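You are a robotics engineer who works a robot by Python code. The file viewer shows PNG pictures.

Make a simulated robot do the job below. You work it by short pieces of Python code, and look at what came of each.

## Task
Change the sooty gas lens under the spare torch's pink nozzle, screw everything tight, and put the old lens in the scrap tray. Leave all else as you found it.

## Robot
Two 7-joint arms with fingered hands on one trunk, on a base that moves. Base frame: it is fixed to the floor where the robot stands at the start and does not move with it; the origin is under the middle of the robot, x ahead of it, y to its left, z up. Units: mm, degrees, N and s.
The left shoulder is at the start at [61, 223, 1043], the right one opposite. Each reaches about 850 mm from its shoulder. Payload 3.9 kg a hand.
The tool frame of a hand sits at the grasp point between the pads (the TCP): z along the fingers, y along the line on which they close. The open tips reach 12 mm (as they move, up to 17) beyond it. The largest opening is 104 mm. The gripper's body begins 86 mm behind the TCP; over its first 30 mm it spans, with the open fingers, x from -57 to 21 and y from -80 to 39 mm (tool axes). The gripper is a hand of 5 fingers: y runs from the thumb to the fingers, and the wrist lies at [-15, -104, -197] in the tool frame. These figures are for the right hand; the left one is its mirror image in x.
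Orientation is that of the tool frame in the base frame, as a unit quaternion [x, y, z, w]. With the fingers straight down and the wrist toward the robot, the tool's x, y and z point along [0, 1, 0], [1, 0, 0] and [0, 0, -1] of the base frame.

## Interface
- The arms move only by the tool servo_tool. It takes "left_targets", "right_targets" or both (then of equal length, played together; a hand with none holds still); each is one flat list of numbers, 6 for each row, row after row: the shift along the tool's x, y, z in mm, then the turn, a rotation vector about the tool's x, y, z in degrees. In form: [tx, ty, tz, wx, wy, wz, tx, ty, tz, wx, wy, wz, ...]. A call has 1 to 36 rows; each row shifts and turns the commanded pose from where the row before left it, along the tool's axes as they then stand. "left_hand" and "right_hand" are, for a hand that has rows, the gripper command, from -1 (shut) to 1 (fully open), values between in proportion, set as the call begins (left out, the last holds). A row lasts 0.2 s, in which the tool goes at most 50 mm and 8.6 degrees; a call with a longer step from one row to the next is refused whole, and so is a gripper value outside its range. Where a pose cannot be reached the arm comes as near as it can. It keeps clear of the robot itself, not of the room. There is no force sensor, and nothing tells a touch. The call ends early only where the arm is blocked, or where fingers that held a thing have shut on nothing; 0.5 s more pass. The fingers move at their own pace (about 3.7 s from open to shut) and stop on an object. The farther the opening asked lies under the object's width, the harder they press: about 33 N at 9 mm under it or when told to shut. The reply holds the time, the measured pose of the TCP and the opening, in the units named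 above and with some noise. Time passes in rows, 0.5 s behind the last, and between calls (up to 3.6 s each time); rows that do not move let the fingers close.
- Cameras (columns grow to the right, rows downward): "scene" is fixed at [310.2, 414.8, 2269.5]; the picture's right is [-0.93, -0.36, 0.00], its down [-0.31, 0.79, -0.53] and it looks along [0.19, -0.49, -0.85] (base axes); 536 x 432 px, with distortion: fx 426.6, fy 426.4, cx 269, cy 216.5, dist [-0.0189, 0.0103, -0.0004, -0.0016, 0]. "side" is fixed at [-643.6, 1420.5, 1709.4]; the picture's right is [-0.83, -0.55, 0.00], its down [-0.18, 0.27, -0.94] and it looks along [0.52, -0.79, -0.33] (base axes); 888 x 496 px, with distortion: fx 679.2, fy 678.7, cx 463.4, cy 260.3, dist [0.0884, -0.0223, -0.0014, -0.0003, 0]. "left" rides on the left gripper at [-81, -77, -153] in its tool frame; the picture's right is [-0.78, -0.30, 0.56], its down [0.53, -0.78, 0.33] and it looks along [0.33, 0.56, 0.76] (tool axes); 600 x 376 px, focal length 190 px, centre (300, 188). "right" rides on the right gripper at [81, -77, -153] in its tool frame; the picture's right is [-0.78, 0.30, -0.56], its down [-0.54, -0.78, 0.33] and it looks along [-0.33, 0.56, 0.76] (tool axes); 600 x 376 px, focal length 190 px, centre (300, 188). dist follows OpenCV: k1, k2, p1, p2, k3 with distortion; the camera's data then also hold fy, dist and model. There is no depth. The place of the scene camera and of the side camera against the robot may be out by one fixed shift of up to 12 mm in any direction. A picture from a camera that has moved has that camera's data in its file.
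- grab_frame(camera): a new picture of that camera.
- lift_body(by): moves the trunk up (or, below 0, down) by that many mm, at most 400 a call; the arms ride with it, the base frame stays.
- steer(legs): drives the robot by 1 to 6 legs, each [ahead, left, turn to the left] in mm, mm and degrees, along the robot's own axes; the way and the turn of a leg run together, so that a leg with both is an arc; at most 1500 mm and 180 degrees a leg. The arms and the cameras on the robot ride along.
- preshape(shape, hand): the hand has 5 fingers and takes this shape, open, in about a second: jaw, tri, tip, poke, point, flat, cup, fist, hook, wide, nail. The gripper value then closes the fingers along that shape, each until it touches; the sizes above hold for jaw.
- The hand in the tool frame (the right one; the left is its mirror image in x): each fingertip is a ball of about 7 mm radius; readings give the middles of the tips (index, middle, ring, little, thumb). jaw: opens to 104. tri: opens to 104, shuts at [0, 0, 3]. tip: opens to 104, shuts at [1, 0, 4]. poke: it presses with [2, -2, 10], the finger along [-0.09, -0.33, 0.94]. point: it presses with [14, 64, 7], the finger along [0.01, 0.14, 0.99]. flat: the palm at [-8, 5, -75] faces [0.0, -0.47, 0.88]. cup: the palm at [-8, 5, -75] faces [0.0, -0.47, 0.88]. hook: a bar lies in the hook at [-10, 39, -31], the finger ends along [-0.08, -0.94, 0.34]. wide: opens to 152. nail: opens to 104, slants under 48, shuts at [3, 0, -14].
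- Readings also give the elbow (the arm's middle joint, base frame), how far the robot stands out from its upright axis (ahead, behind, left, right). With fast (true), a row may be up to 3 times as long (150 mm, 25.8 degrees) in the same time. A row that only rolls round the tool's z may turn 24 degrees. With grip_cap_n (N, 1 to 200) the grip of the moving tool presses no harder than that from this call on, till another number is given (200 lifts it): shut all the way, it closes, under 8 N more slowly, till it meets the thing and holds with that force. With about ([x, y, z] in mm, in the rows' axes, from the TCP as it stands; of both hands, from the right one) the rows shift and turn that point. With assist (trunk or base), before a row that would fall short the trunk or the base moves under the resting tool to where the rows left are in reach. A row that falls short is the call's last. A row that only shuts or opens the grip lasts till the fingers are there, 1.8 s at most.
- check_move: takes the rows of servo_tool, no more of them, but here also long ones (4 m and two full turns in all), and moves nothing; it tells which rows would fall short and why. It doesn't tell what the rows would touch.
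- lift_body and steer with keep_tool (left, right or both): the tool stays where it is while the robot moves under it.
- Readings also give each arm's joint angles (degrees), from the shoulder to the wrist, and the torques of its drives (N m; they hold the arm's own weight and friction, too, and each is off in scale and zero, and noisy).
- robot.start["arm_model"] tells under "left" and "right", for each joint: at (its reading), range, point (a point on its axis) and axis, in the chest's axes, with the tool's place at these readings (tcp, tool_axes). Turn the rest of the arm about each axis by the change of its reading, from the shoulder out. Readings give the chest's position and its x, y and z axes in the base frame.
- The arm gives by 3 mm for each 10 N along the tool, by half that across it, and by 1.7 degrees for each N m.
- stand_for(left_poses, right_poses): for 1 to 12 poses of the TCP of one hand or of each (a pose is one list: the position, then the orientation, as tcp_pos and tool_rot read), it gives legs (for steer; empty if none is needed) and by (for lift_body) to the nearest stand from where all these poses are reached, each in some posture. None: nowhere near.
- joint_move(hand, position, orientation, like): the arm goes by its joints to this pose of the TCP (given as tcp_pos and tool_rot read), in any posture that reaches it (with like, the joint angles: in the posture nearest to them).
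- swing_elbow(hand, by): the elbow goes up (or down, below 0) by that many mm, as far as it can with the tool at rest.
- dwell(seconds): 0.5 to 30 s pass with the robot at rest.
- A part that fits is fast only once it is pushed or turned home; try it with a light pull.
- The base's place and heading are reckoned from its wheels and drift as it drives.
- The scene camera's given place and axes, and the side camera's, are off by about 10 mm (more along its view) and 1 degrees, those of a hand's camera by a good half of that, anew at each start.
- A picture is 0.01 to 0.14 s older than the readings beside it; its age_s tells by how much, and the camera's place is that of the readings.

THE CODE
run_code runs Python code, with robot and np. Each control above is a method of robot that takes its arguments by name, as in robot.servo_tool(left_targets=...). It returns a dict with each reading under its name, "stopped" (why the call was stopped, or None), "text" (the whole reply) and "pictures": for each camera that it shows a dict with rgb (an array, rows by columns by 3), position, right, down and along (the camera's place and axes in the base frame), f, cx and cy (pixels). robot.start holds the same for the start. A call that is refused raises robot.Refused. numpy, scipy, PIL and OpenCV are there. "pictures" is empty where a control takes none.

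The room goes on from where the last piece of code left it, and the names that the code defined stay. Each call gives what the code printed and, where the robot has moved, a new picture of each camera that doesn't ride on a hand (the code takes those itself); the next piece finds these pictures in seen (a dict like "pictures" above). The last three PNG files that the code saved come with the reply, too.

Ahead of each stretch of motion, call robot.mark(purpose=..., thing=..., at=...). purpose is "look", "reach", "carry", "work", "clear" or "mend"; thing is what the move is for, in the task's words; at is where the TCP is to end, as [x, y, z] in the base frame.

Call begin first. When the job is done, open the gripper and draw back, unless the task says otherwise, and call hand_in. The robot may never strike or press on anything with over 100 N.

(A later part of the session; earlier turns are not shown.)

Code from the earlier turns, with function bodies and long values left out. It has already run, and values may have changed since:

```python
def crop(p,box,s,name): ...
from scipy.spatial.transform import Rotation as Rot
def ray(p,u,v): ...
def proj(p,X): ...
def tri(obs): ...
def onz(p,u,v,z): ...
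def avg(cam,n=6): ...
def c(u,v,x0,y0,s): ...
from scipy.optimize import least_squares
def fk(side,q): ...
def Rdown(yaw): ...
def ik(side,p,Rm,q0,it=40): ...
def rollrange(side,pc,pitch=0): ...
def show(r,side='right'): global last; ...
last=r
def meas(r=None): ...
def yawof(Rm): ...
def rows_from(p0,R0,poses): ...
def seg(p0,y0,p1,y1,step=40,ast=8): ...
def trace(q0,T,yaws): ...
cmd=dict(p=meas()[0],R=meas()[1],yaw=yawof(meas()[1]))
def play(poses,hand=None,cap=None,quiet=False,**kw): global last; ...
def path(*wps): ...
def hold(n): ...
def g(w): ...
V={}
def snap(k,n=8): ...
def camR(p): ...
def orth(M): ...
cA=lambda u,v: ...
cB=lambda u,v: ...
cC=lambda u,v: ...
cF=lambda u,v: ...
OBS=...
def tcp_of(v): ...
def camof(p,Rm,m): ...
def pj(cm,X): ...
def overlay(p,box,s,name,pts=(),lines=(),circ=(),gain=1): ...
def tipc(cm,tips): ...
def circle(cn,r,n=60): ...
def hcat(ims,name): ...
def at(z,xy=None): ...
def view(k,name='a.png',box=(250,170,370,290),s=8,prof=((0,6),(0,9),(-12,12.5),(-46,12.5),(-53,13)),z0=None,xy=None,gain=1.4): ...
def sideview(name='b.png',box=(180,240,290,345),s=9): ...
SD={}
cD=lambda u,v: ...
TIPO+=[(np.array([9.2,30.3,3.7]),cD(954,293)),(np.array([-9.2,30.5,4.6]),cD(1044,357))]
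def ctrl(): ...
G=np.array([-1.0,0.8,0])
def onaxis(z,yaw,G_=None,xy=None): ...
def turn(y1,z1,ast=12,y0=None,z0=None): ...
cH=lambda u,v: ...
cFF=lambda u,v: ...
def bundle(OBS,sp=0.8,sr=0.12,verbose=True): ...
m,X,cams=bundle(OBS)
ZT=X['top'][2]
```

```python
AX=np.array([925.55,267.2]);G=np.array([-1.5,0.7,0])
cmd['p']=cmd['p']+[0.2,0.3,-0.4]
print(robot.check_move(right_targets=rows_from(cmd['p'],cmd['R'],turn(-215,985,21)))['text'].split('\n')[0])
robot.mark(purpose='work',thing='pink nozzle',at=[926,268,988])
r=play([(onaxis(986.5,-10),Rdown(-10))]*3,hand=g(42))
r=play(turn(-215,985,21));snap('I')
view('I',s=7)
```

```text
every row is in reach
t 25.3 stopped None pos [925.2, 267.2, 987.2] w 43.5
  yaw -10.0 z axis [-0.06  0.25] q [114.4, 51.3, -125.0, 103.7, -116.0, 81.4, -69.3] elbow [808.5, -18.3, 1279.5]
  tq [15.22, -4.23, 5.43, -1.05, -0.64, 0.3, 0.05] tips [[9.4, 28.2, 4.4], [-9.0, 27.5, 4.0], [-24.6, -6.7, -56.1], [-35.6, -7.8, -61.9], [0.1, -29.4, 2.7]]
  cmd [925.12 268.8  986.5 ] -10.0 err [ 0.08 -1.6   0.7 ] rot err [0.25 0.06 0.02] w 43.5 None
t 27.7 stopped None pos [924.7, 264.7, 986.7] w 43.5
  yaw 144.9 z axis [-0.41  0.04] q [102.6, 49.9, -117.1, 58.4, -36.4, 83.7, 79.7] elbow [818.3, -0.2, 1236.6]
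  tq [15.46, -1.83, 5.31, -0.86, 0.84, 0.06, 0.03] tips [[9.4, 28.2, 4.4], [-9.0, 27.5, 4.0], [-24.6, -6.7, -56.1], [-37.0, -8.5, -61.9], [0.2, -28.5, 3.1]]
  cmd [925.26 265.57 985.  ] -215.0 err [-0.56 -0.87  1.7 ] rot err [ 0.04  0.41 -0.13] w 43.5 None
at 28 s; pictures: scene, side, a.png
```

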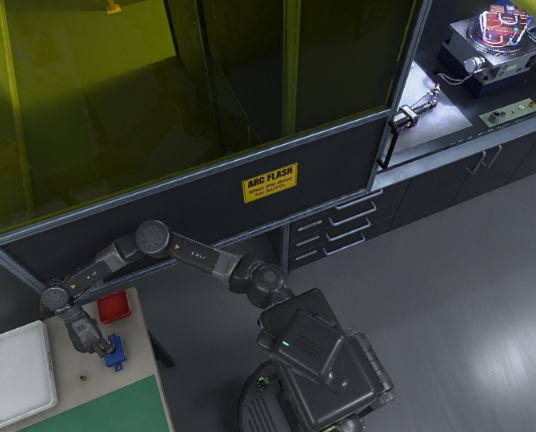

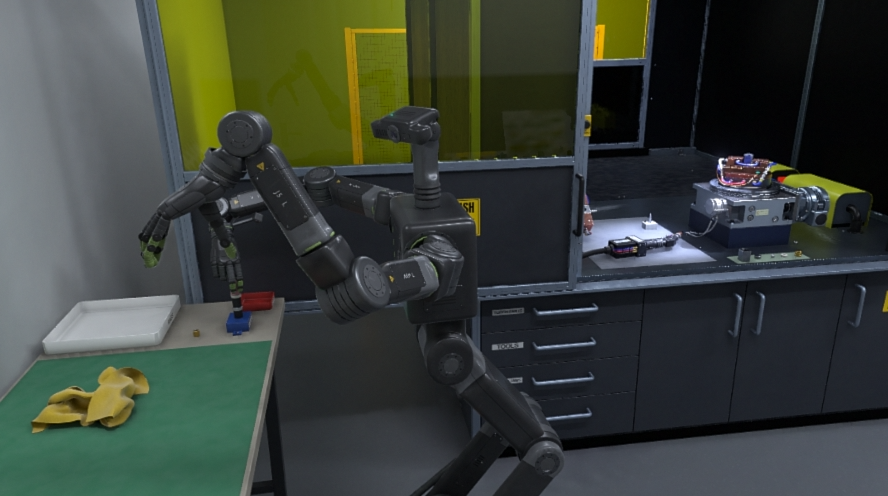

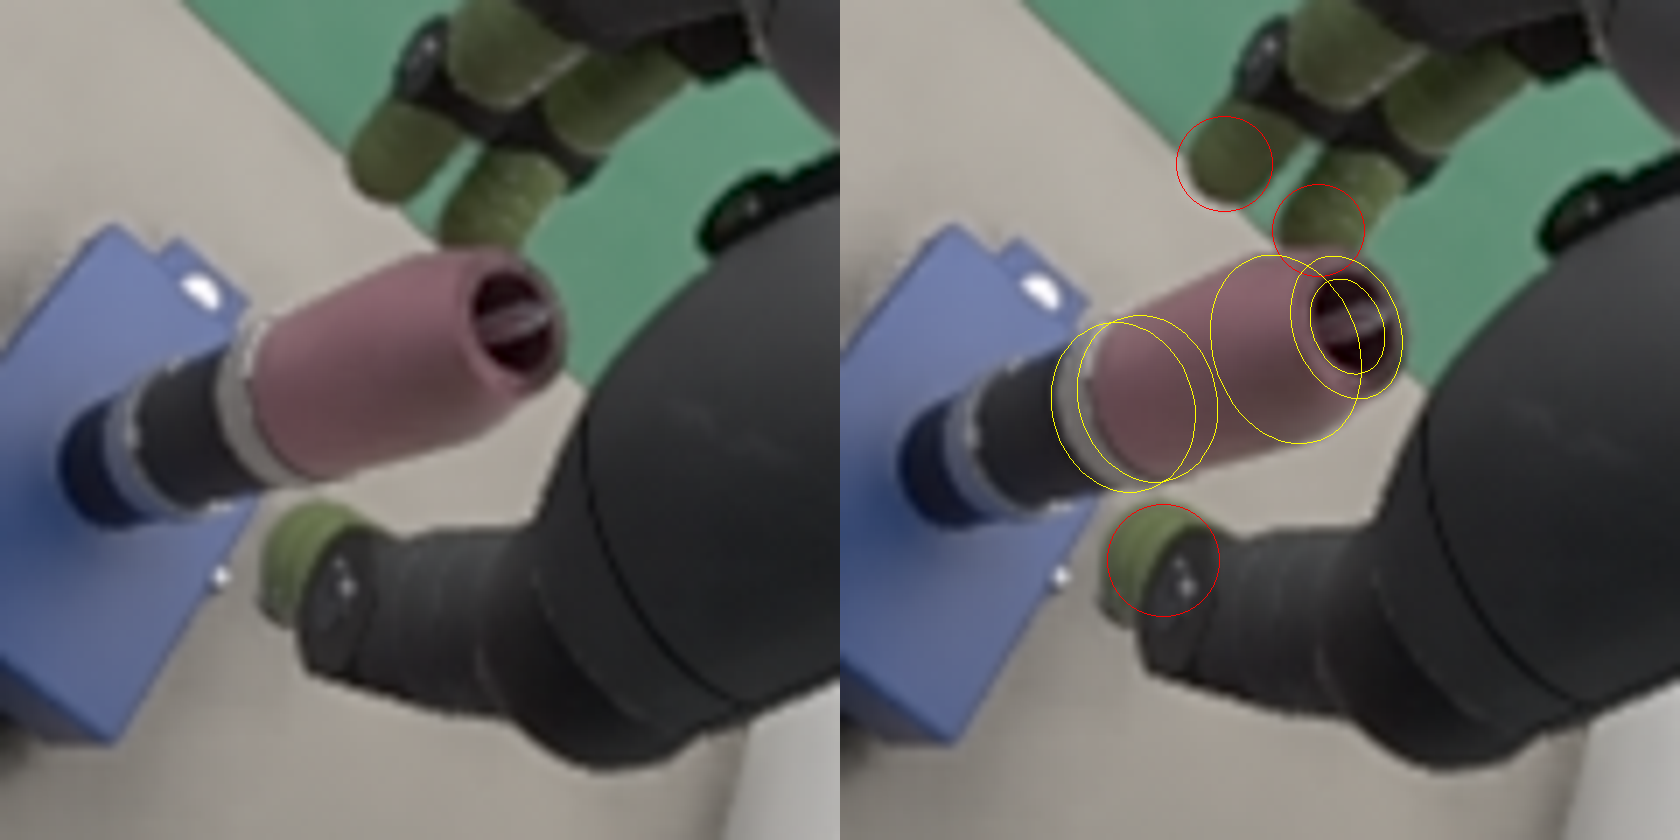

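```python
G=np.array([-0.5,0.7,0])
r=play([(onaxis(985,-215),Rdown(-215))]*5,hand=-1,cap=15)
r=play(turn(-40,986.3,17.5)+turn(-10,989.5,15,y0=-40,z0=986.3));snap('J')
print(tcp_of(V['J'])[0],ctrl())
hcat([overlay(V[k],(250,170,370,290),7,'a.png',gain=1.2) for k in 'HJ'],'a.png')
```

```text
t 29.2 stopped None pos [926.0, 265.7, 985.8] w 20.4
  yaw 144.9 z axis [-0.    0.26] q [102.7, 50.0, -117.0, 58.7, -36.6, 83.3, 79.4] elbow [816.5, -2.5, 1240.9]
  tq [16.0, -2.17, 5.06, -1.21, 0.53, 0.11, 0.04] tips [[8.7, 16.1, 3.8], [-9.4, 18.2, 3.5], [-24.6, -6.7, -56.1], [-36.0, -8.1, -61.6], [0.4, -17.9, 3.3]]
  cmd [925.84 266.39 985.  ] -215.0 err [ 0.16 -0.69  0.8 ] rot err [ 0.26  0.   -0.08] w 20.4 None
t 32.3 stopped None pos [924.5, 269.1, 986.7] w 19.1
  yaw -9.5 z axis [ 0.06 -0.25] q [114.8, 51.4, -125.1, 104.2, -115.9, 81.8, -69.6] elbow [808.7, -20.3, 1281.0]
  tq [16.31, -3.95, 6.24, -1.37, -0.88, 0.89, -0.02] tips [[8.7, 16.1, 3.8], [-7.4, 17.0, 4.1], [-25.5, -5.5, -65.4], [-37.3, -6.2, -71.3], [1.0, -16.3, 3.3]]
  cmd [924.95 267.81 989.5 ] -10.0 err [-0.45  1.29 -2.8 ] rot err [-0.25 -0.06  0.51] w 19.1 None
[923.94 267.65 986.81] [925.7  267.69 988.9 ]
at 32 s; pictures: scene, side, a.png
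```

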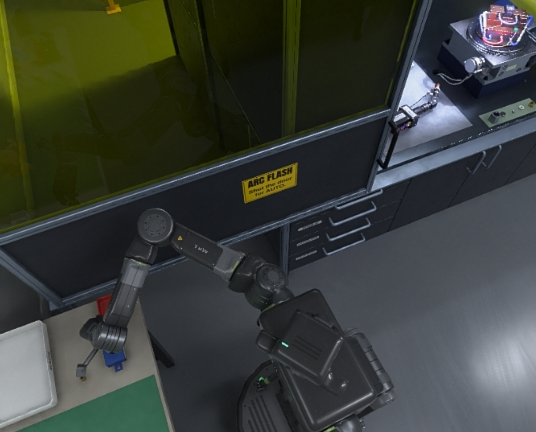

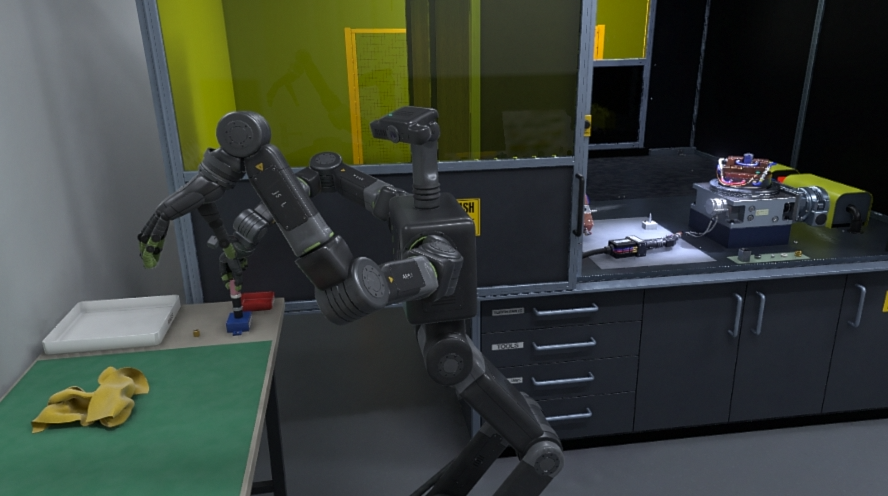

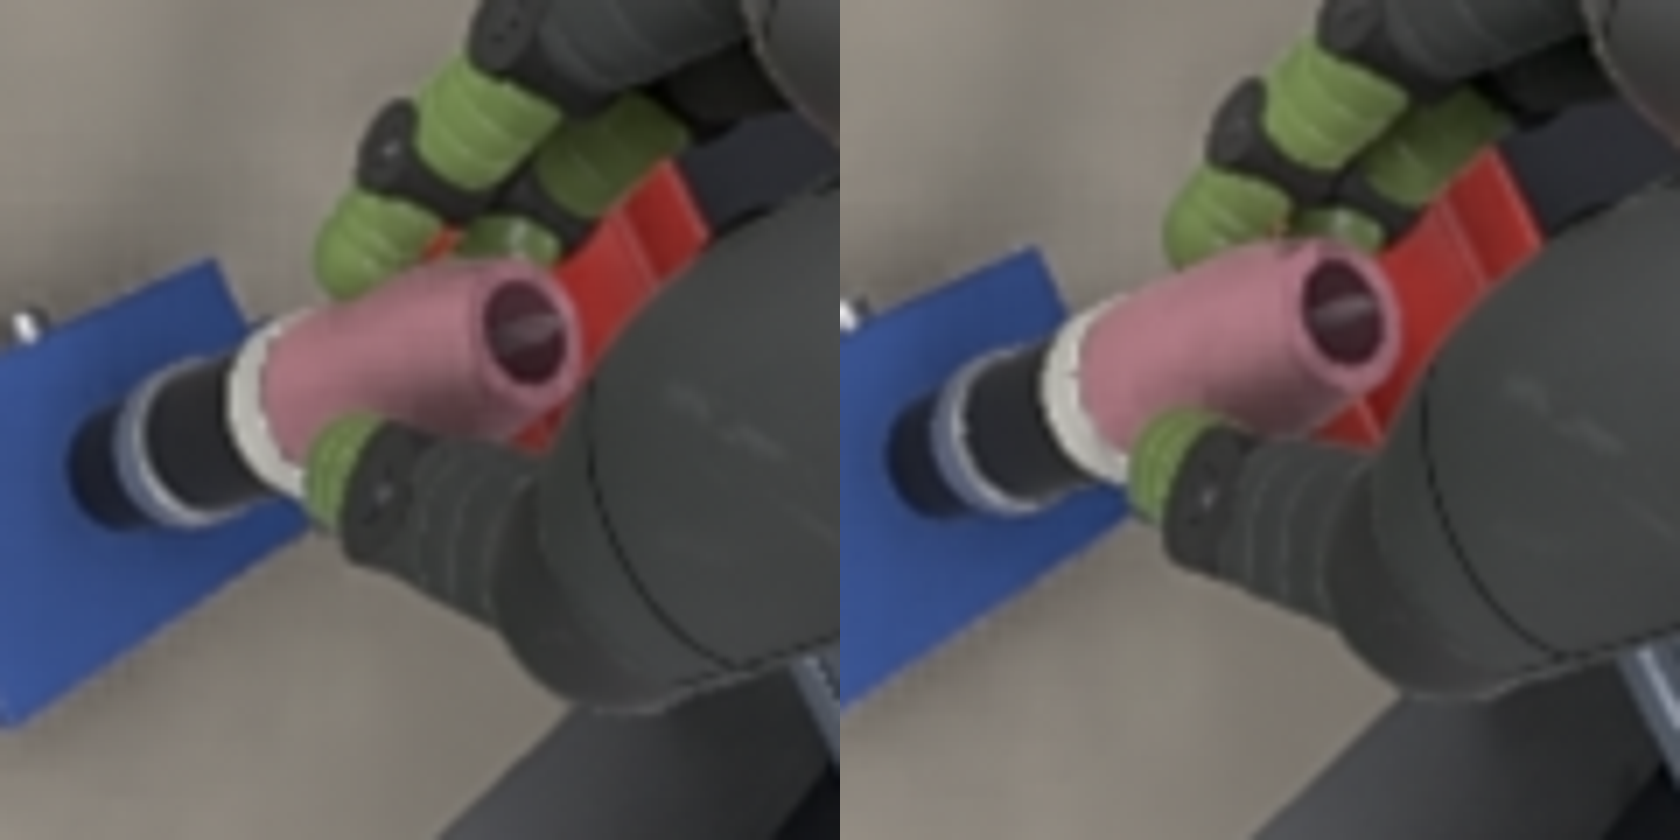

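```python
from scipy.ndimage import map_coordinates,gaussian_filter
def samp(img,uv): return np.stack([map_coordinates(img[...,i],[uv[...,1],uv[...,0]],order=3,mode='nearest') for i in range(3)],-1)
def edgepts(img,uv,nrm,w,rng=2.5,thr=4):
    # strongest rise of (rgb@w) along nrm
    s=np.arange(-rng,rng+.01,0.1);pr=samp(img,uv[:,None]+s[None,:,None]*nrm[:,None])@np.array(w,float)
    gd=np.gradient(gaussian_filter(pr,(0,3),mode='nearest'),0.1,axis=1);i=gd.argmax(1)
    ok=(i>0)&(i<len(s)-1)&(gd.max(1)>thr)
    return uv+s[i][:,None]*nrm,ok
def arc(cm,cn,r,a0,a1,n=16):
    d=cm['position'][:2]-np.array(cn)[:2];b=np.arctan2(d[1],d[0]);a=b+np.radians(np.linspace(a0,a1,n))
    e=np.stack([np.cos(a),np.sin(a),0*a],1);return np.array(cn)+r*e,e
def curve_edges(img,cm,Xs,out,w,rng=2.5):
    uv=pj(cm,Xs);t=np.gradient(uv,axis=0);n=np.stack([-t[:,1],t[:,0]],1);n/=np.linalg.norm(n,axis=1)[:,None]
    n*=np.sign(((pj(cm,Xs+out)-uv)*n).sum(1))[:,None]
    e,ok=edgepts(img,uv,n,w,rng);return e,n,ok
def fitcircle(v,cm,cn,r,a0,a1,w,free='xyr',rng=3,n=24):
    cn=np.array(cn,float);idx=['xyzr'.index(ch) for ch in free];x=np.r_[cn,r]
    for it in range(4):
        Xs,e=arc(cm,x[:3],x[3],a0,a1,n);E,N,ok=curve_edges(v['rgb'],cm,Xs,e,w,rng if it<2 else 1.5)
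        def f(y):
            xx=x.copy();xx[idx]=y;return ((pj(cm,xx[:3]+xx[3]*e)-E)*N).sum(1)[ok]
        s=least_squares(f,x[idx],loss='soft_l1',f_scale=.3);x[idx]=s.x
    return x,int(ok.sum()),round(float(np.std(s.fun)),2)
def pose(k):
    p,Rm=tcp_of(V[k]);return (p+V[k]['tcp'][0])/2,orth(Rm+V[k]['tcp'][1])
def rise(k):
    cm=camof(*pose(k),m)
    a=fitcircle(V[k],cm,at(ZT-52),13,-65,65,(-.33,-.33,-.33),'xy')
    b=fitcircle(V[k],cm,np.r_[a[0][:2],ZT],6.3,40,140,(1,0,0),'z') if False else fitcircle(V[k],cm,np.r_[a[0][:2],ZT+1],6.3,-170,170,(1,-.8,0),'xyr',n=40)
    uv=pj(cm,b[0][:3]);o,d=ray(cm,*uv)
    t=((a[0][:2]-o[:2])@d[:2])/(d[:2]@d[:2]);Xc=o+t*d
    print(k,'ring',a,'hole r',b[0][3].round(2),b[1:],'top z',Xc[2].round(2),'lateral',Xc[:2]-a[0][:2])
    return Xc[2]
for k in 'DEFGHIJ': rise(k)
```

```text
D ring (array([924.91, 266.48, 953.76,  13.  ]), 22, 0.35) hole r 6.32 (37, 0.15) top z 1004.93 lateral [-0.17 -0.1 ]
E ring (array([925.64, 266.54, 953.76,  13.  ]), 21, 0.17) hole r 6.39 (32, 0.14) top z 1005.13 lateral [-0.19 -0.12]
F ring (array([925.18, 267.38, 953.76,  13.  ]), 22, 0.19) hole r 6.47 (38, 0.14) top z 1005.8 lateral [ 0.01 -0.27]
G ring (array([926.5 , 267.67, 953.76,  13.  ]), 24, 0.17) hole r 6.71 (40, 0.11) top z 1006.4 lateral [0.07 0.04]
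H ring (array([925.77, 267.  , 953.76,  13.  ]), 24, 0.18) hole r 6.72 (40, 0.17) top z 1006.78 lateral [0.06 0.04]
I ring (array([925.1 , 267.82, 953.76,  13.  ]), 22, 0.33) hole r 6.36 (33, 0.12) top z 1006.11 lateral [-0.09 -0.01]
J ring (array([925.55, 267.73, 953.76,  13.  ]), 24, 0.15) hole r 6.72 (40, 0.14) top z 1007.31 lateral [0.09 0.06]
at 32 s; pictures: none, as the robot has not moved
```

```python
def stroke_off(z,wopen,cap,key,y0=-215,y1=-10,pull=4.5):
    play([(onaxis(z+1,cmd['yaw']),Rdown(cmd['yaw']))]*2,hand=g(wopen),quiet=True)
    play(turn(y0,z,21),quiet=True)
    play([(onaxis(z,y0),Rdown(y0))]*5,hand=-1,cap=cap,quiet=True);snap(key+'0',4)
    r=play(turn(y1-30,z+1.3,17.5)+turn(y1,z+pull,15,y0=y1-30,z0=z+1.3));snap(key)
    return r
robot.mark(purpose='work',thing='pink nozzle',at=[925,268,990])
stroke_off(986,42,15,'K');rise('K0');rise('K');print(pose('K')[0],ctrl())
hcat([overlay(V[k],(250,170,370,290),7,'a.png',gain=1.2) for k in 'JK'],'a.png')
```

```text
cmd [924.95 267.81 987.  ] -10.0 err [-0.15 -0.21  0.6 ] rot err [-0.09 -0.07  0.02] w 27.0 None
  cmd [925.84 266.39 986.  ] -215.0 err [ 1.16  0.71 -0.1 ] rot err [-0.1  -0.05 -0.23] w 42.4 None
  cmd [925.84 266.39 986.  ] -215.0 err [0.86 0.61 0.3 ] rot err [ 0.05 -0.1  -0.13] w 16.4 None
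t 41.7 stopped None pos [924.2, 267.5, 987.3] w 15.8
  yaw -9.4 z axis [ 0.07 -0.09] q [114.6, 51.5, -125.0, 104.2, -116.2, 81.5, -69.7] elbow [807.9, -15.7, 1278.0]
  tq [16.96, -3.52, 6.69, -1.19, -1.17, 0.73, -0.05] tips [[7.9, 15.9, 4.0], [-9.9, 15.1, 4.4], [-25.3, -4.6, -65.4], [-37.6, -5.2, -71.5], [0.7, -17.0, 2.6]]
  cmd [924.95 267.81 990.5 ] -10.0 err [-0.75 -0.31 -3.2 ] rot err [-0.09 -0.07  0.59] w 15.8 None
K0 ring (array([925.65, 267.38, 953.76,  13.  ]), 22, 0.12) hole r 6.52 (33, 0.12) top z 1007.03 lateral [-0.22 -0.03]
K ring (array([925.58, 268.07, 953.76,  13.  ]), 24, 0.2) hole r 6.79 (40, 0.2) top z 1008.04 lateral [-0.06 -0.04]
[924.66 267.71 986.63] [925.6  267.39 990.02]
at 42 s; pictures: scene, side, a.png
```

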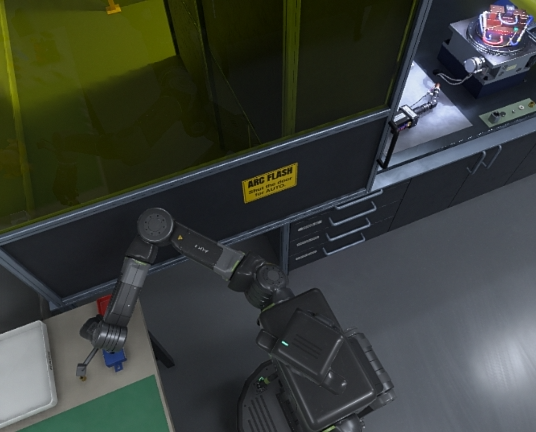

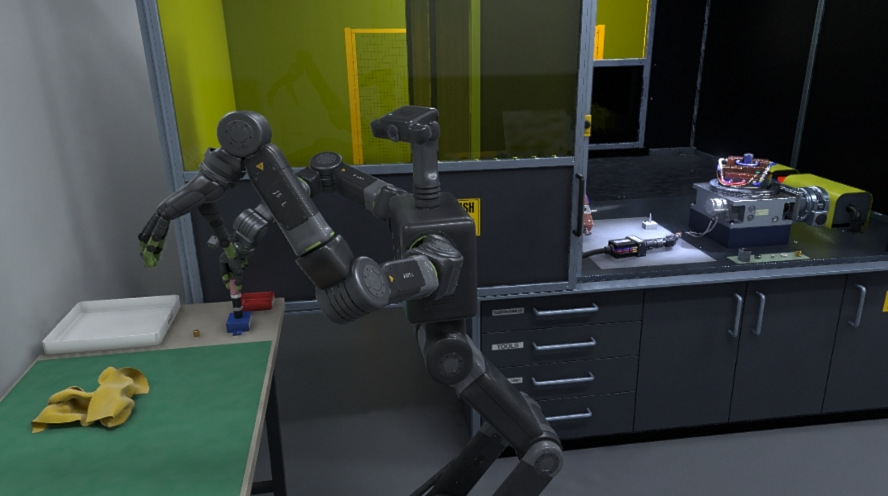

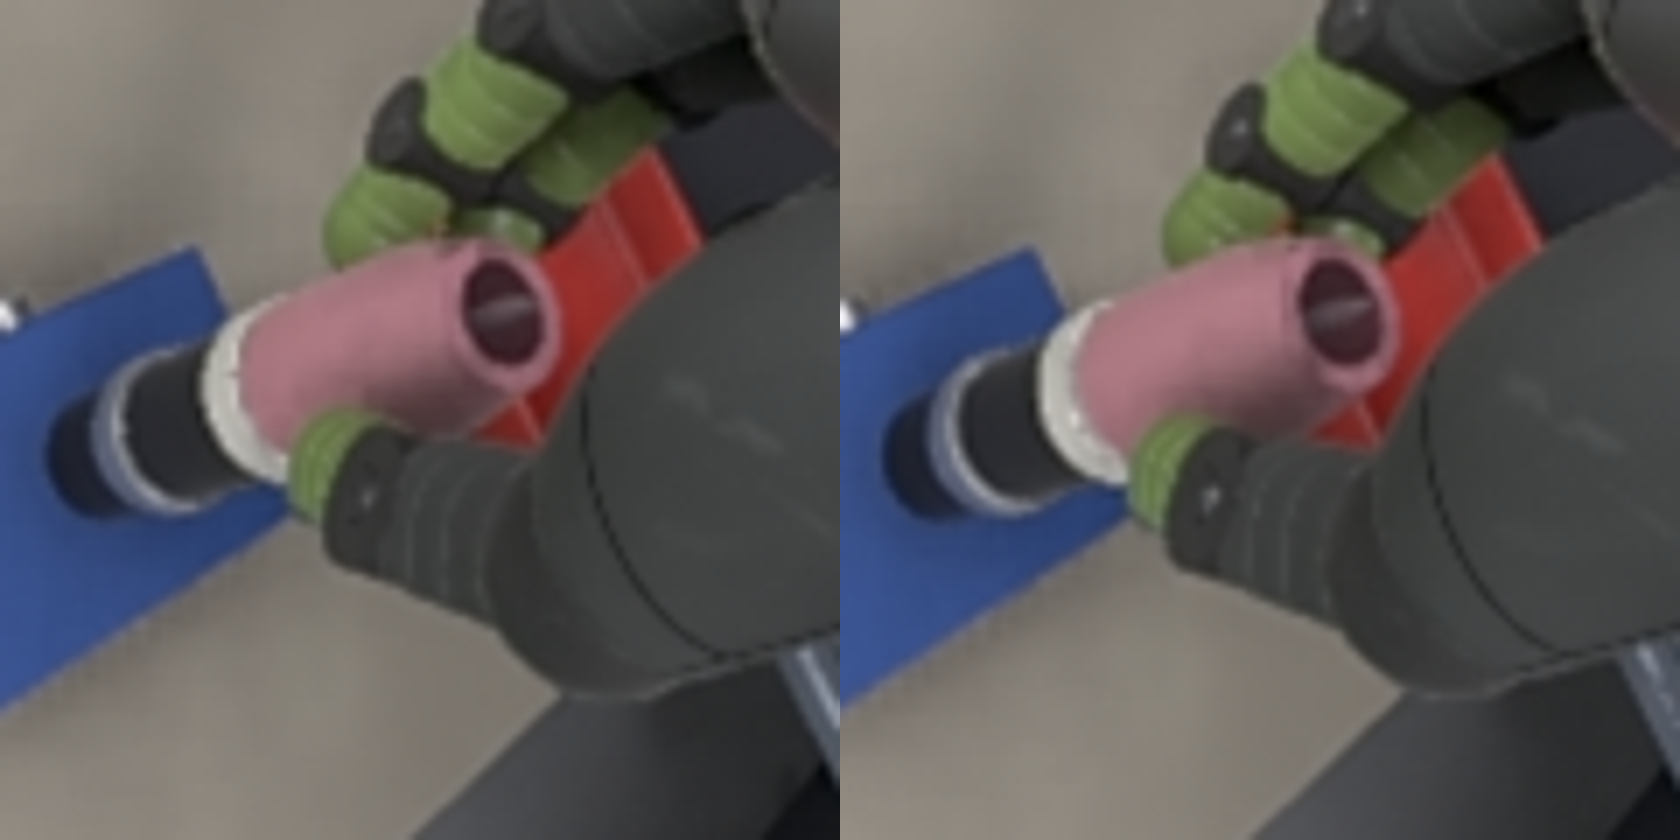

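```python
def stroke_off(z,wopen,cap,key,y0=-215,y1=-10,pull=4.5):
    play([(onaxis(z+1,cmd['yaw']),Rdown(cmd['yaw']))]*3,hand=g(wopen),quiet=True)
    play(turn(y0,z,21),quiet=True)
    play([(onaxis(z,y0),Rdown(y0))]*3,hand=-1,cap=cap,quiet=True);snap(key+'0',4)
    r=play(turn(y1-30,z+1.3,17.5)+turn(y1,z+pull,15,y0=y1-30,z0=z+1.3));snap(key)
    return r
stroke_off(986,42,15,'L');rise('L0');rise('L');print(pose('L')[0],ctrl())
hcat([overlay(V[k],(250,170,370,290),7,'a.png',gain=1.2) for k in 'KL'],'a.png')
```

```text
cmd [924.95 267.81 987.  ] -10.0 err [-0.55 -0.21  0.2 ] rot err [ 0.16 -0.01  0.18] w 35.8 None
  cmd [925.84 266.39 986.  ] -215.0 err [1.36 1.01 0.8 ] rot err [ 0.05  0.15 -0.13] w 40.2 None
  cmd [925.84 266.39 986.  ] -215.0 err [-0.34  0.01  1.4 ] rot err [0.05 0.15 0.28] w 17.3 None
t 50.3 stopped None pos [925.7, 268.4, 986.4] w 17.5
  yaw -9.8 z axis [ 0.15 -0.18] q [115.1, 51.2, -125.4, 104.2, -116.0, 81.7, -69.3] elbow [811.1, -19.1, 1280.2]
  tq [17.07, -3.55, 6.34, -1.13, -1.16, 0.7, 0.12] tips [[10.2, 14.9, 3.8], [-8.7, 15.5, 4.2], [-25.1, -5.5, -65.2], [-36.6, -5.9, -70.0], [1.5, -17.3, 3.6]]
  cmd [924.95 267.81 990.5 ] -10.0 err [ 0.75  0.59 -4.1 ] rot err [-0.18 -0.15  0.18] w 17.5 None
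L0 ring (array([925.18, 267.64, 953.76,  13.  ]), 22, 0.12) hole r 6.56 (36, 0.11) top z 1008.03 lateral [-0.24 -0.04]
L ring (array([926.05, 268.35, 953.76,  13.  ]), 24, 0.18) hole r 6.87 (40, 0.18) top z 1009.3 lateral [0. 0.]
[925.29 268.6  986.72] [925.5  266.62 989.48]
at 50 s; pictures: scene, side, a.png
```

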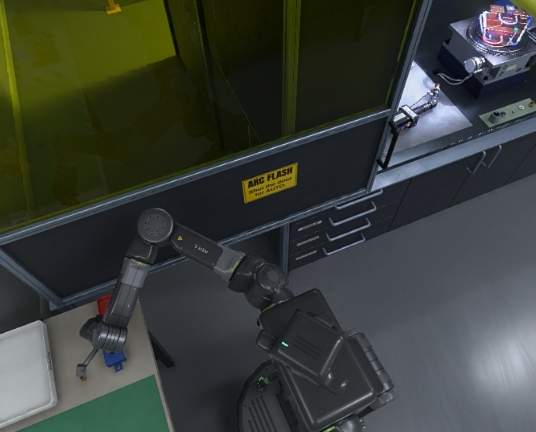

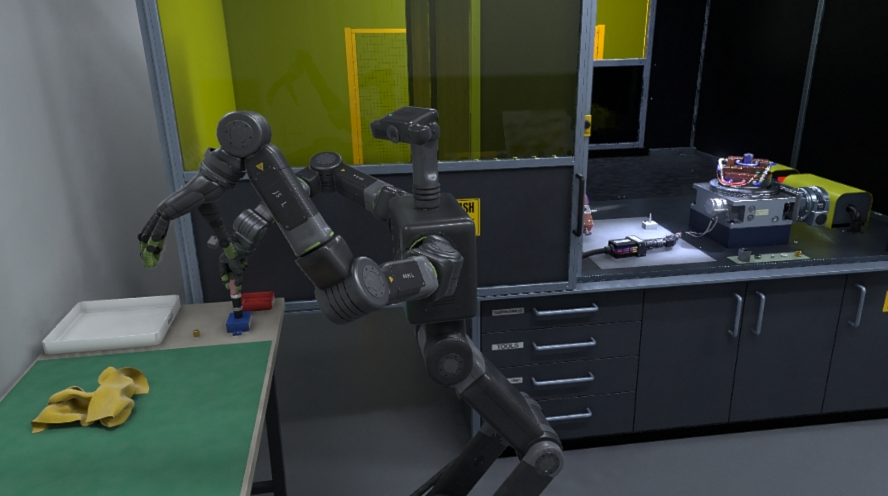

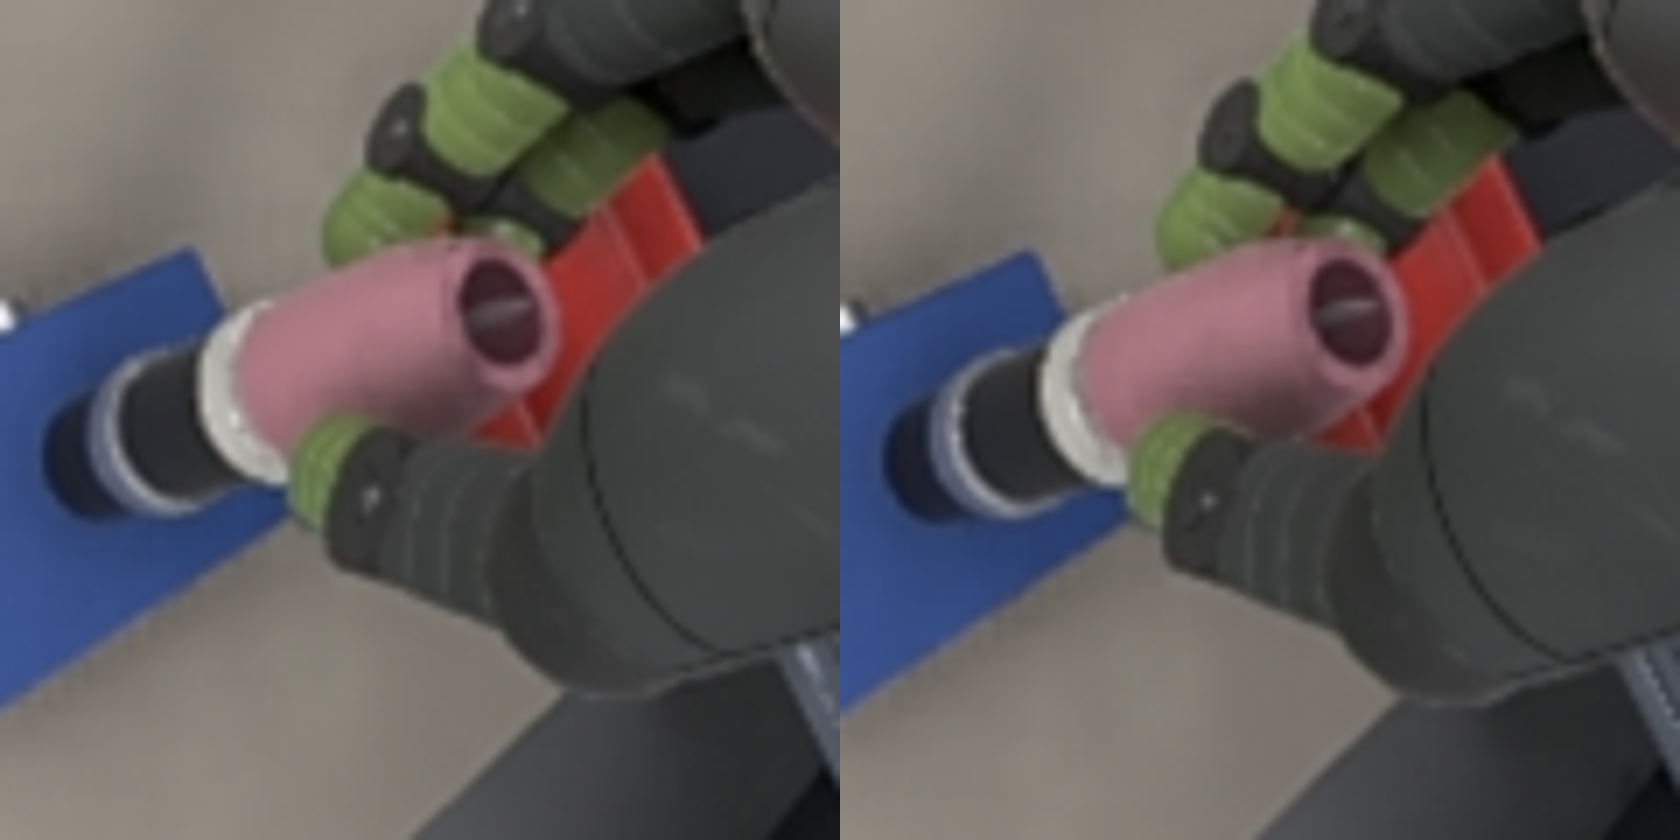

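```python
cmd['p']=cmd['p']+[0.5,-0.5,-0.5]
stroke_off(987,42,15,'M');rise('M0');rise('M');print(pose('M')[0],ctrl())
hcat([overlay(V[k],(250,170,370,290),7,'a.png',gain=1.2) for k in 'LM'],'a.png')
```

```text
cmd [924.95 267.81 988.  ] -10.0 err [ 0.35  0.89 -1.2 ] rot err [ 0.24 -0.1  -0.14] w 41.7 None
  cmd [925.84 266.39 987.  ] -215.0 err [0.36 0.21 0.4 ] rot err [ 0.04  0.41 -0.23] w 42.9 None
  cmd [925.84 266.39 987.  ] -215.0 err [-0.64 -0.09  0.7 ] rot err [0.2  0.36 0.03] w 18.2 None
t 59.5 stopped None pos [924.7, 268.7, 989.6] w 18.4
  yaw -9.9 z axis [-0.32  0.03] q [115.3, 51.2, -125.5, 103.9, -115.2, 81.5, -69.4] elbow [809.1, -19.0, 1282.1]
  tq [16.51, -3.13, 6.37, -0.57, -0.77, 0.93, -0.12] tips [[9.1, 15.2, 4.5], [-9.2, 16.4, 3.7], [-25.2, -3.9, -66.1], [-36.6, -5.9, -71.3], [0.2, -17.1, 2.4]]
  cmd [924.95 267.81 991.5 ] -10.0 err [-0.25  0.89 -1.9 ] rot err [0.03 0.32 0.1 ] w 18.4 None
M0 ring (array([925.1 , 268.26, 953.76,  13.  ]), 23, 0.16) hole r 6.61 (33, 0.13) top z 1008.69 lateral [-0.14 -0.02]
M ring (array([925.68, 266.79, 953.76,  13.  ]), 24, 0.17) hole r 6.94 (40, 0.17) top z 1010.35 lateral [-0.04 -0.03]
[924.56 268.43 988.99] [925.02 267.32 990.84]
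at 60 s; pictures: scene, side, a.png
```

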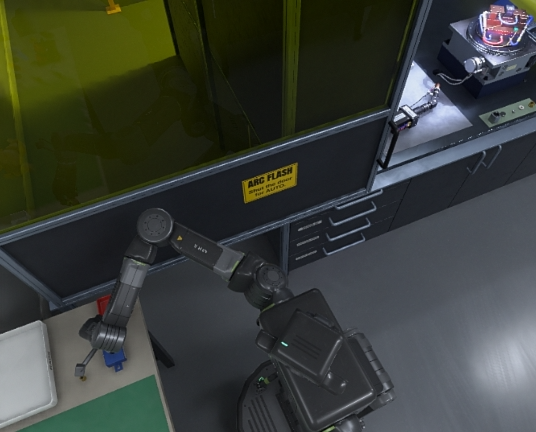

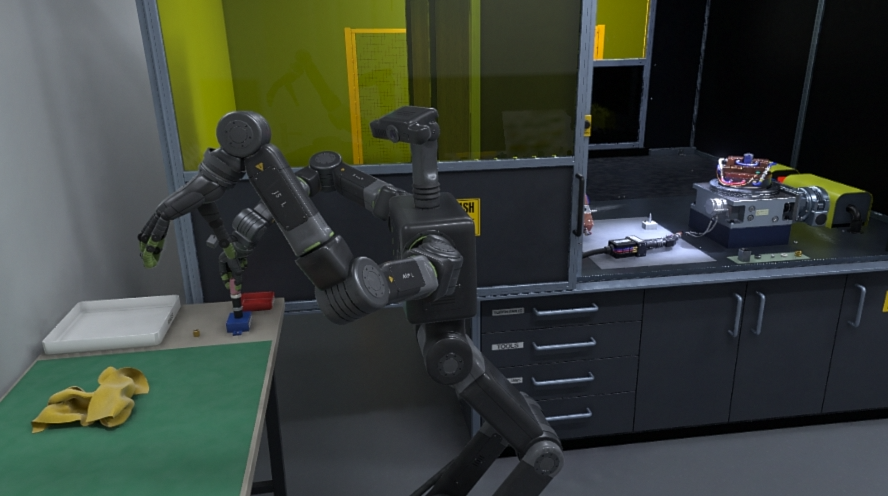

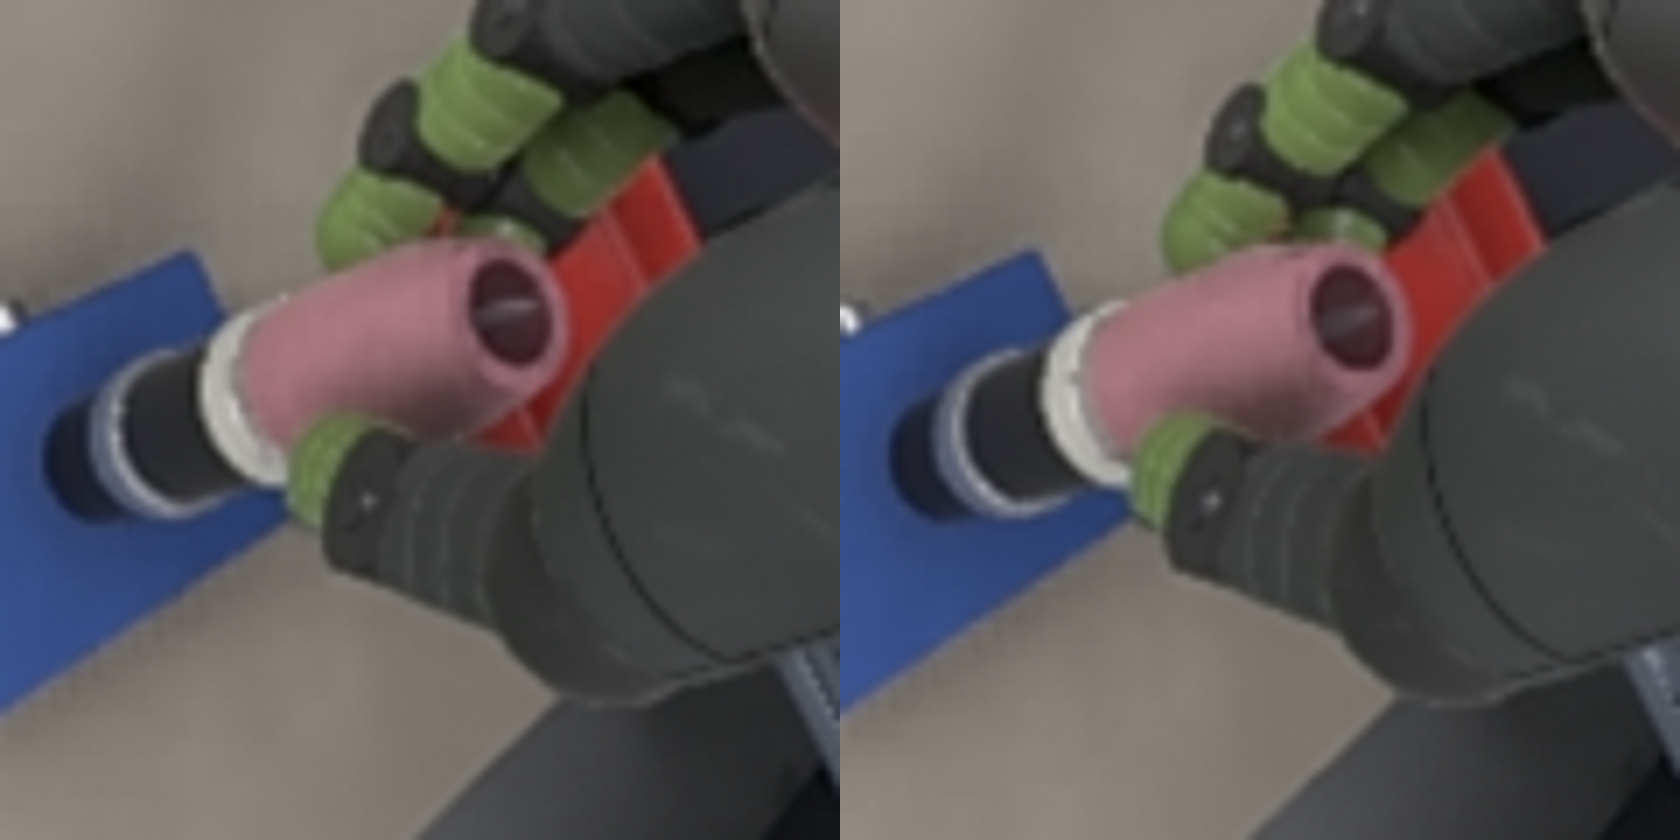

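```python
stroke_off(988,42,15,'N',pull=5);rise('N0');rise('N');print(pose('N')[0],ctrl())
hcat([overlay(V[k],(250,170,370,290),7,'a.png',gain=1.2) for k in 'MN'],'a.png')
```

```text
cmd [924.95 267.81 989.  ] -10.0 err [-1.15 -0.31  0.7 ] rot err [0.1  0.24 0.02] w 40.1 None
  cmd [925.84 266.39 988.  ] -215.0 err [-0.14 -0.79 -0.3 ] rot err [-0.01  0.51 -0.33] w 42.6 None
  cmd [925.84 266.39 988.  ] -215.0 err [-1.04  0.11 -0.5 ] rot err [0.2  0.36 0.03] w 18.6 None
t 68.2 stopped None pos [925.8, 267.9, 992.6] w 16.9
  yaw -9.8 z axis [ 0.16 -0.01] q [115.6, 51.2, -125.3, 104.0, -115.4, 81.9, -69.7] elbow [805.8, -16.7, 1283.8]
  tq [14.05, -2.8, 5.34, -0.83, -0.83, 0.27, 0.07] tips [[10.0, 14.4, 4.9], [-8.7, 15.8, 4.1], [-25.1, -4.1, -64.5], [-37.2, -4.6, -69.2], [0.1, -18.2, 2.9]]
  cmd [924.95 267.81 993.  ] -10.0 err [ 0.85  0.09 -0.4 ] rot err [-0.01 -0.16  0.18] w 16.9 None
N0 ring (array([924.87, 267.9 , 953.76,  13.  ]), 23, 0.14) hole r 6.66 (35, 0.14) top z 1009.62 lateral [-0.06 -0.01]
N ring (array([926.03, 267.86, 953.76,  13.  ]), 24, 0.13) hole r 7.17 (40, 0.18) top z 1014.41 lateral [0.92 0.63]
[925.43 268.47 991.6 ] [925.07 267.51 992.24]
at 68 s; pictures: scene, side, a.png
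```

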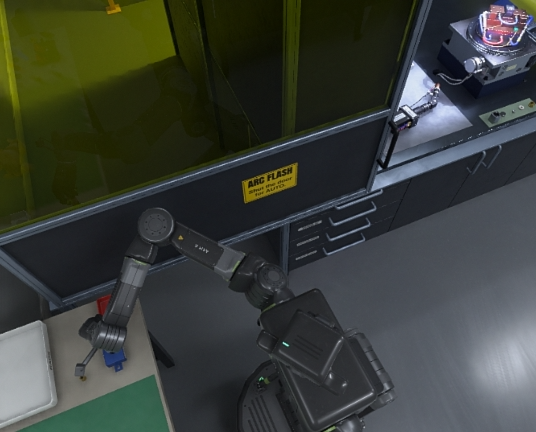

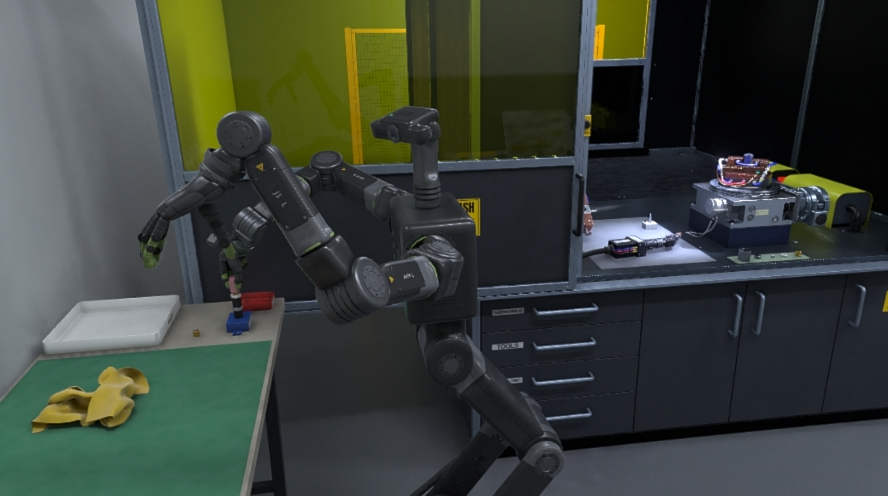

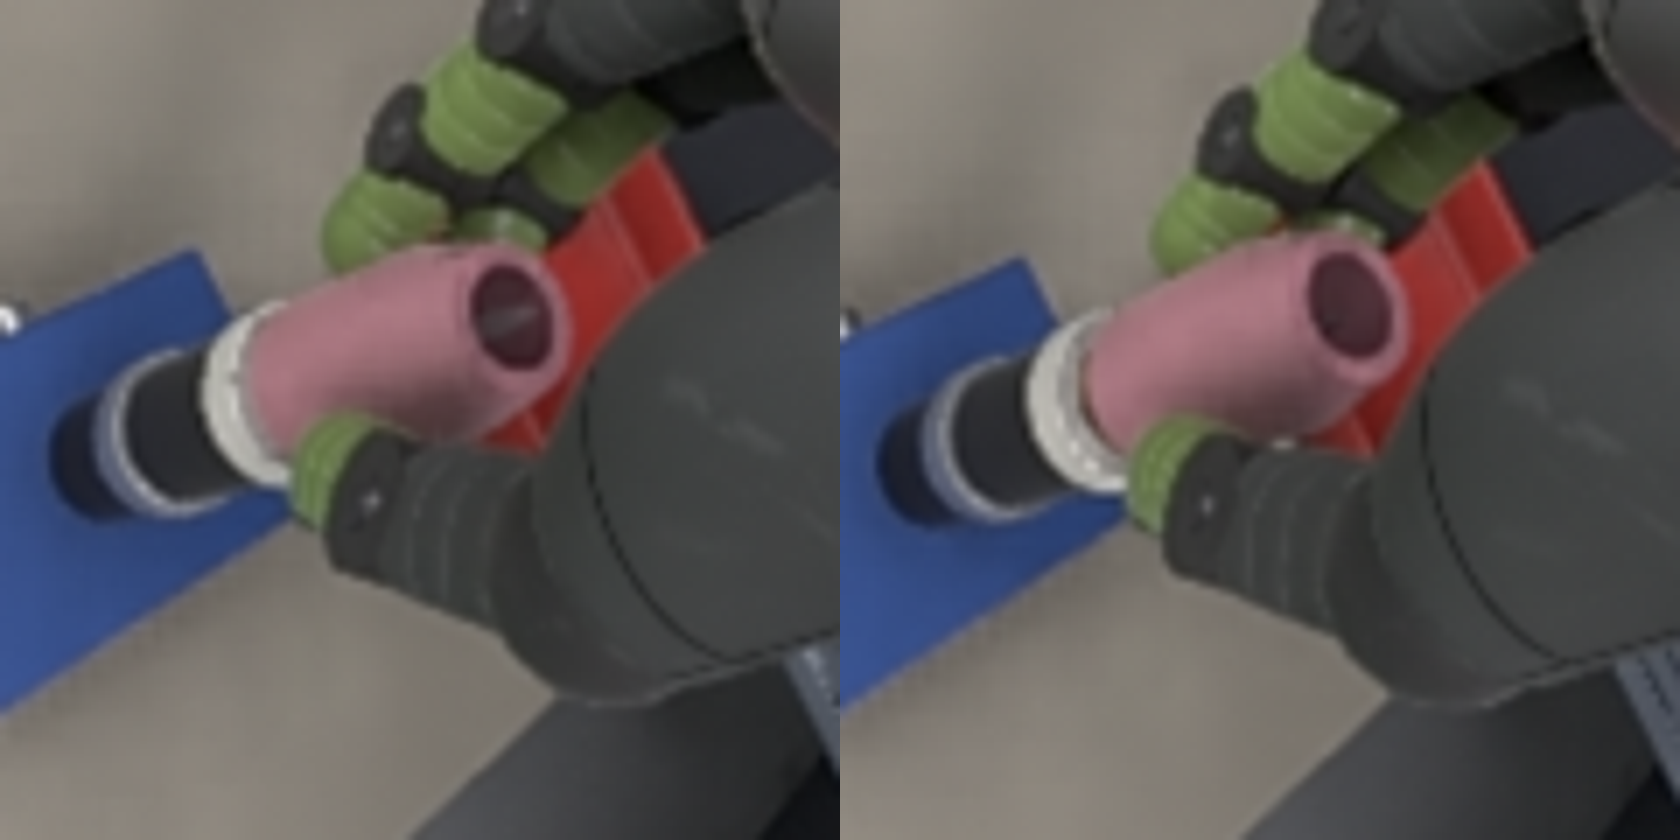

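```python
robot.mark(purpose='carry',thing='pink nozzle',at=[880,375,884])
r=play(path((onaxis(1010,-10),-10,6),(onaxis(1052,-10),-10,10)));snap('O')
print(pose('O')[0],ctrl())
overlay(V['O'],(200,170,370,290),9,'a.png',gain=1.3);SD['O']=sideview()
crop(V['O'],(0,0,600,376),2.5,'c.png')
```

```text
t 70.4 stopped None pos [923.9, 268.1, 1050.0] w 17.1
  yaw -10.0 z axis [ 0.07 -0.09] q [121.3, 51.9, -122.0, 103.7, -110.5, 87.2, -74.9] elbow [799.0, -29.0, 1301.7]
  tq [13.57, -4.86, 5.91, -1.25, -0.62, 0.08, 0.01] tips [[9.4, 13.7, 5.1], [-8.7, 15.8, 4.1], [-25.1, -4.1, -64.5], [-37.2, -4.6, -69.2], [0.1, -18.2, 2.9]]
  cmd [ 924.95  267.81 1052.  ] -10.0 err [-1.05  0.29 -2.  ] rot err [-0.09 -0.07  0.02] w 17.1 None
[ 923.77  268.05 1050.51] [ 925.02  267.2  1051.28]
at 70 s; pictures: scene, side, a.png, b.png, c.png
```

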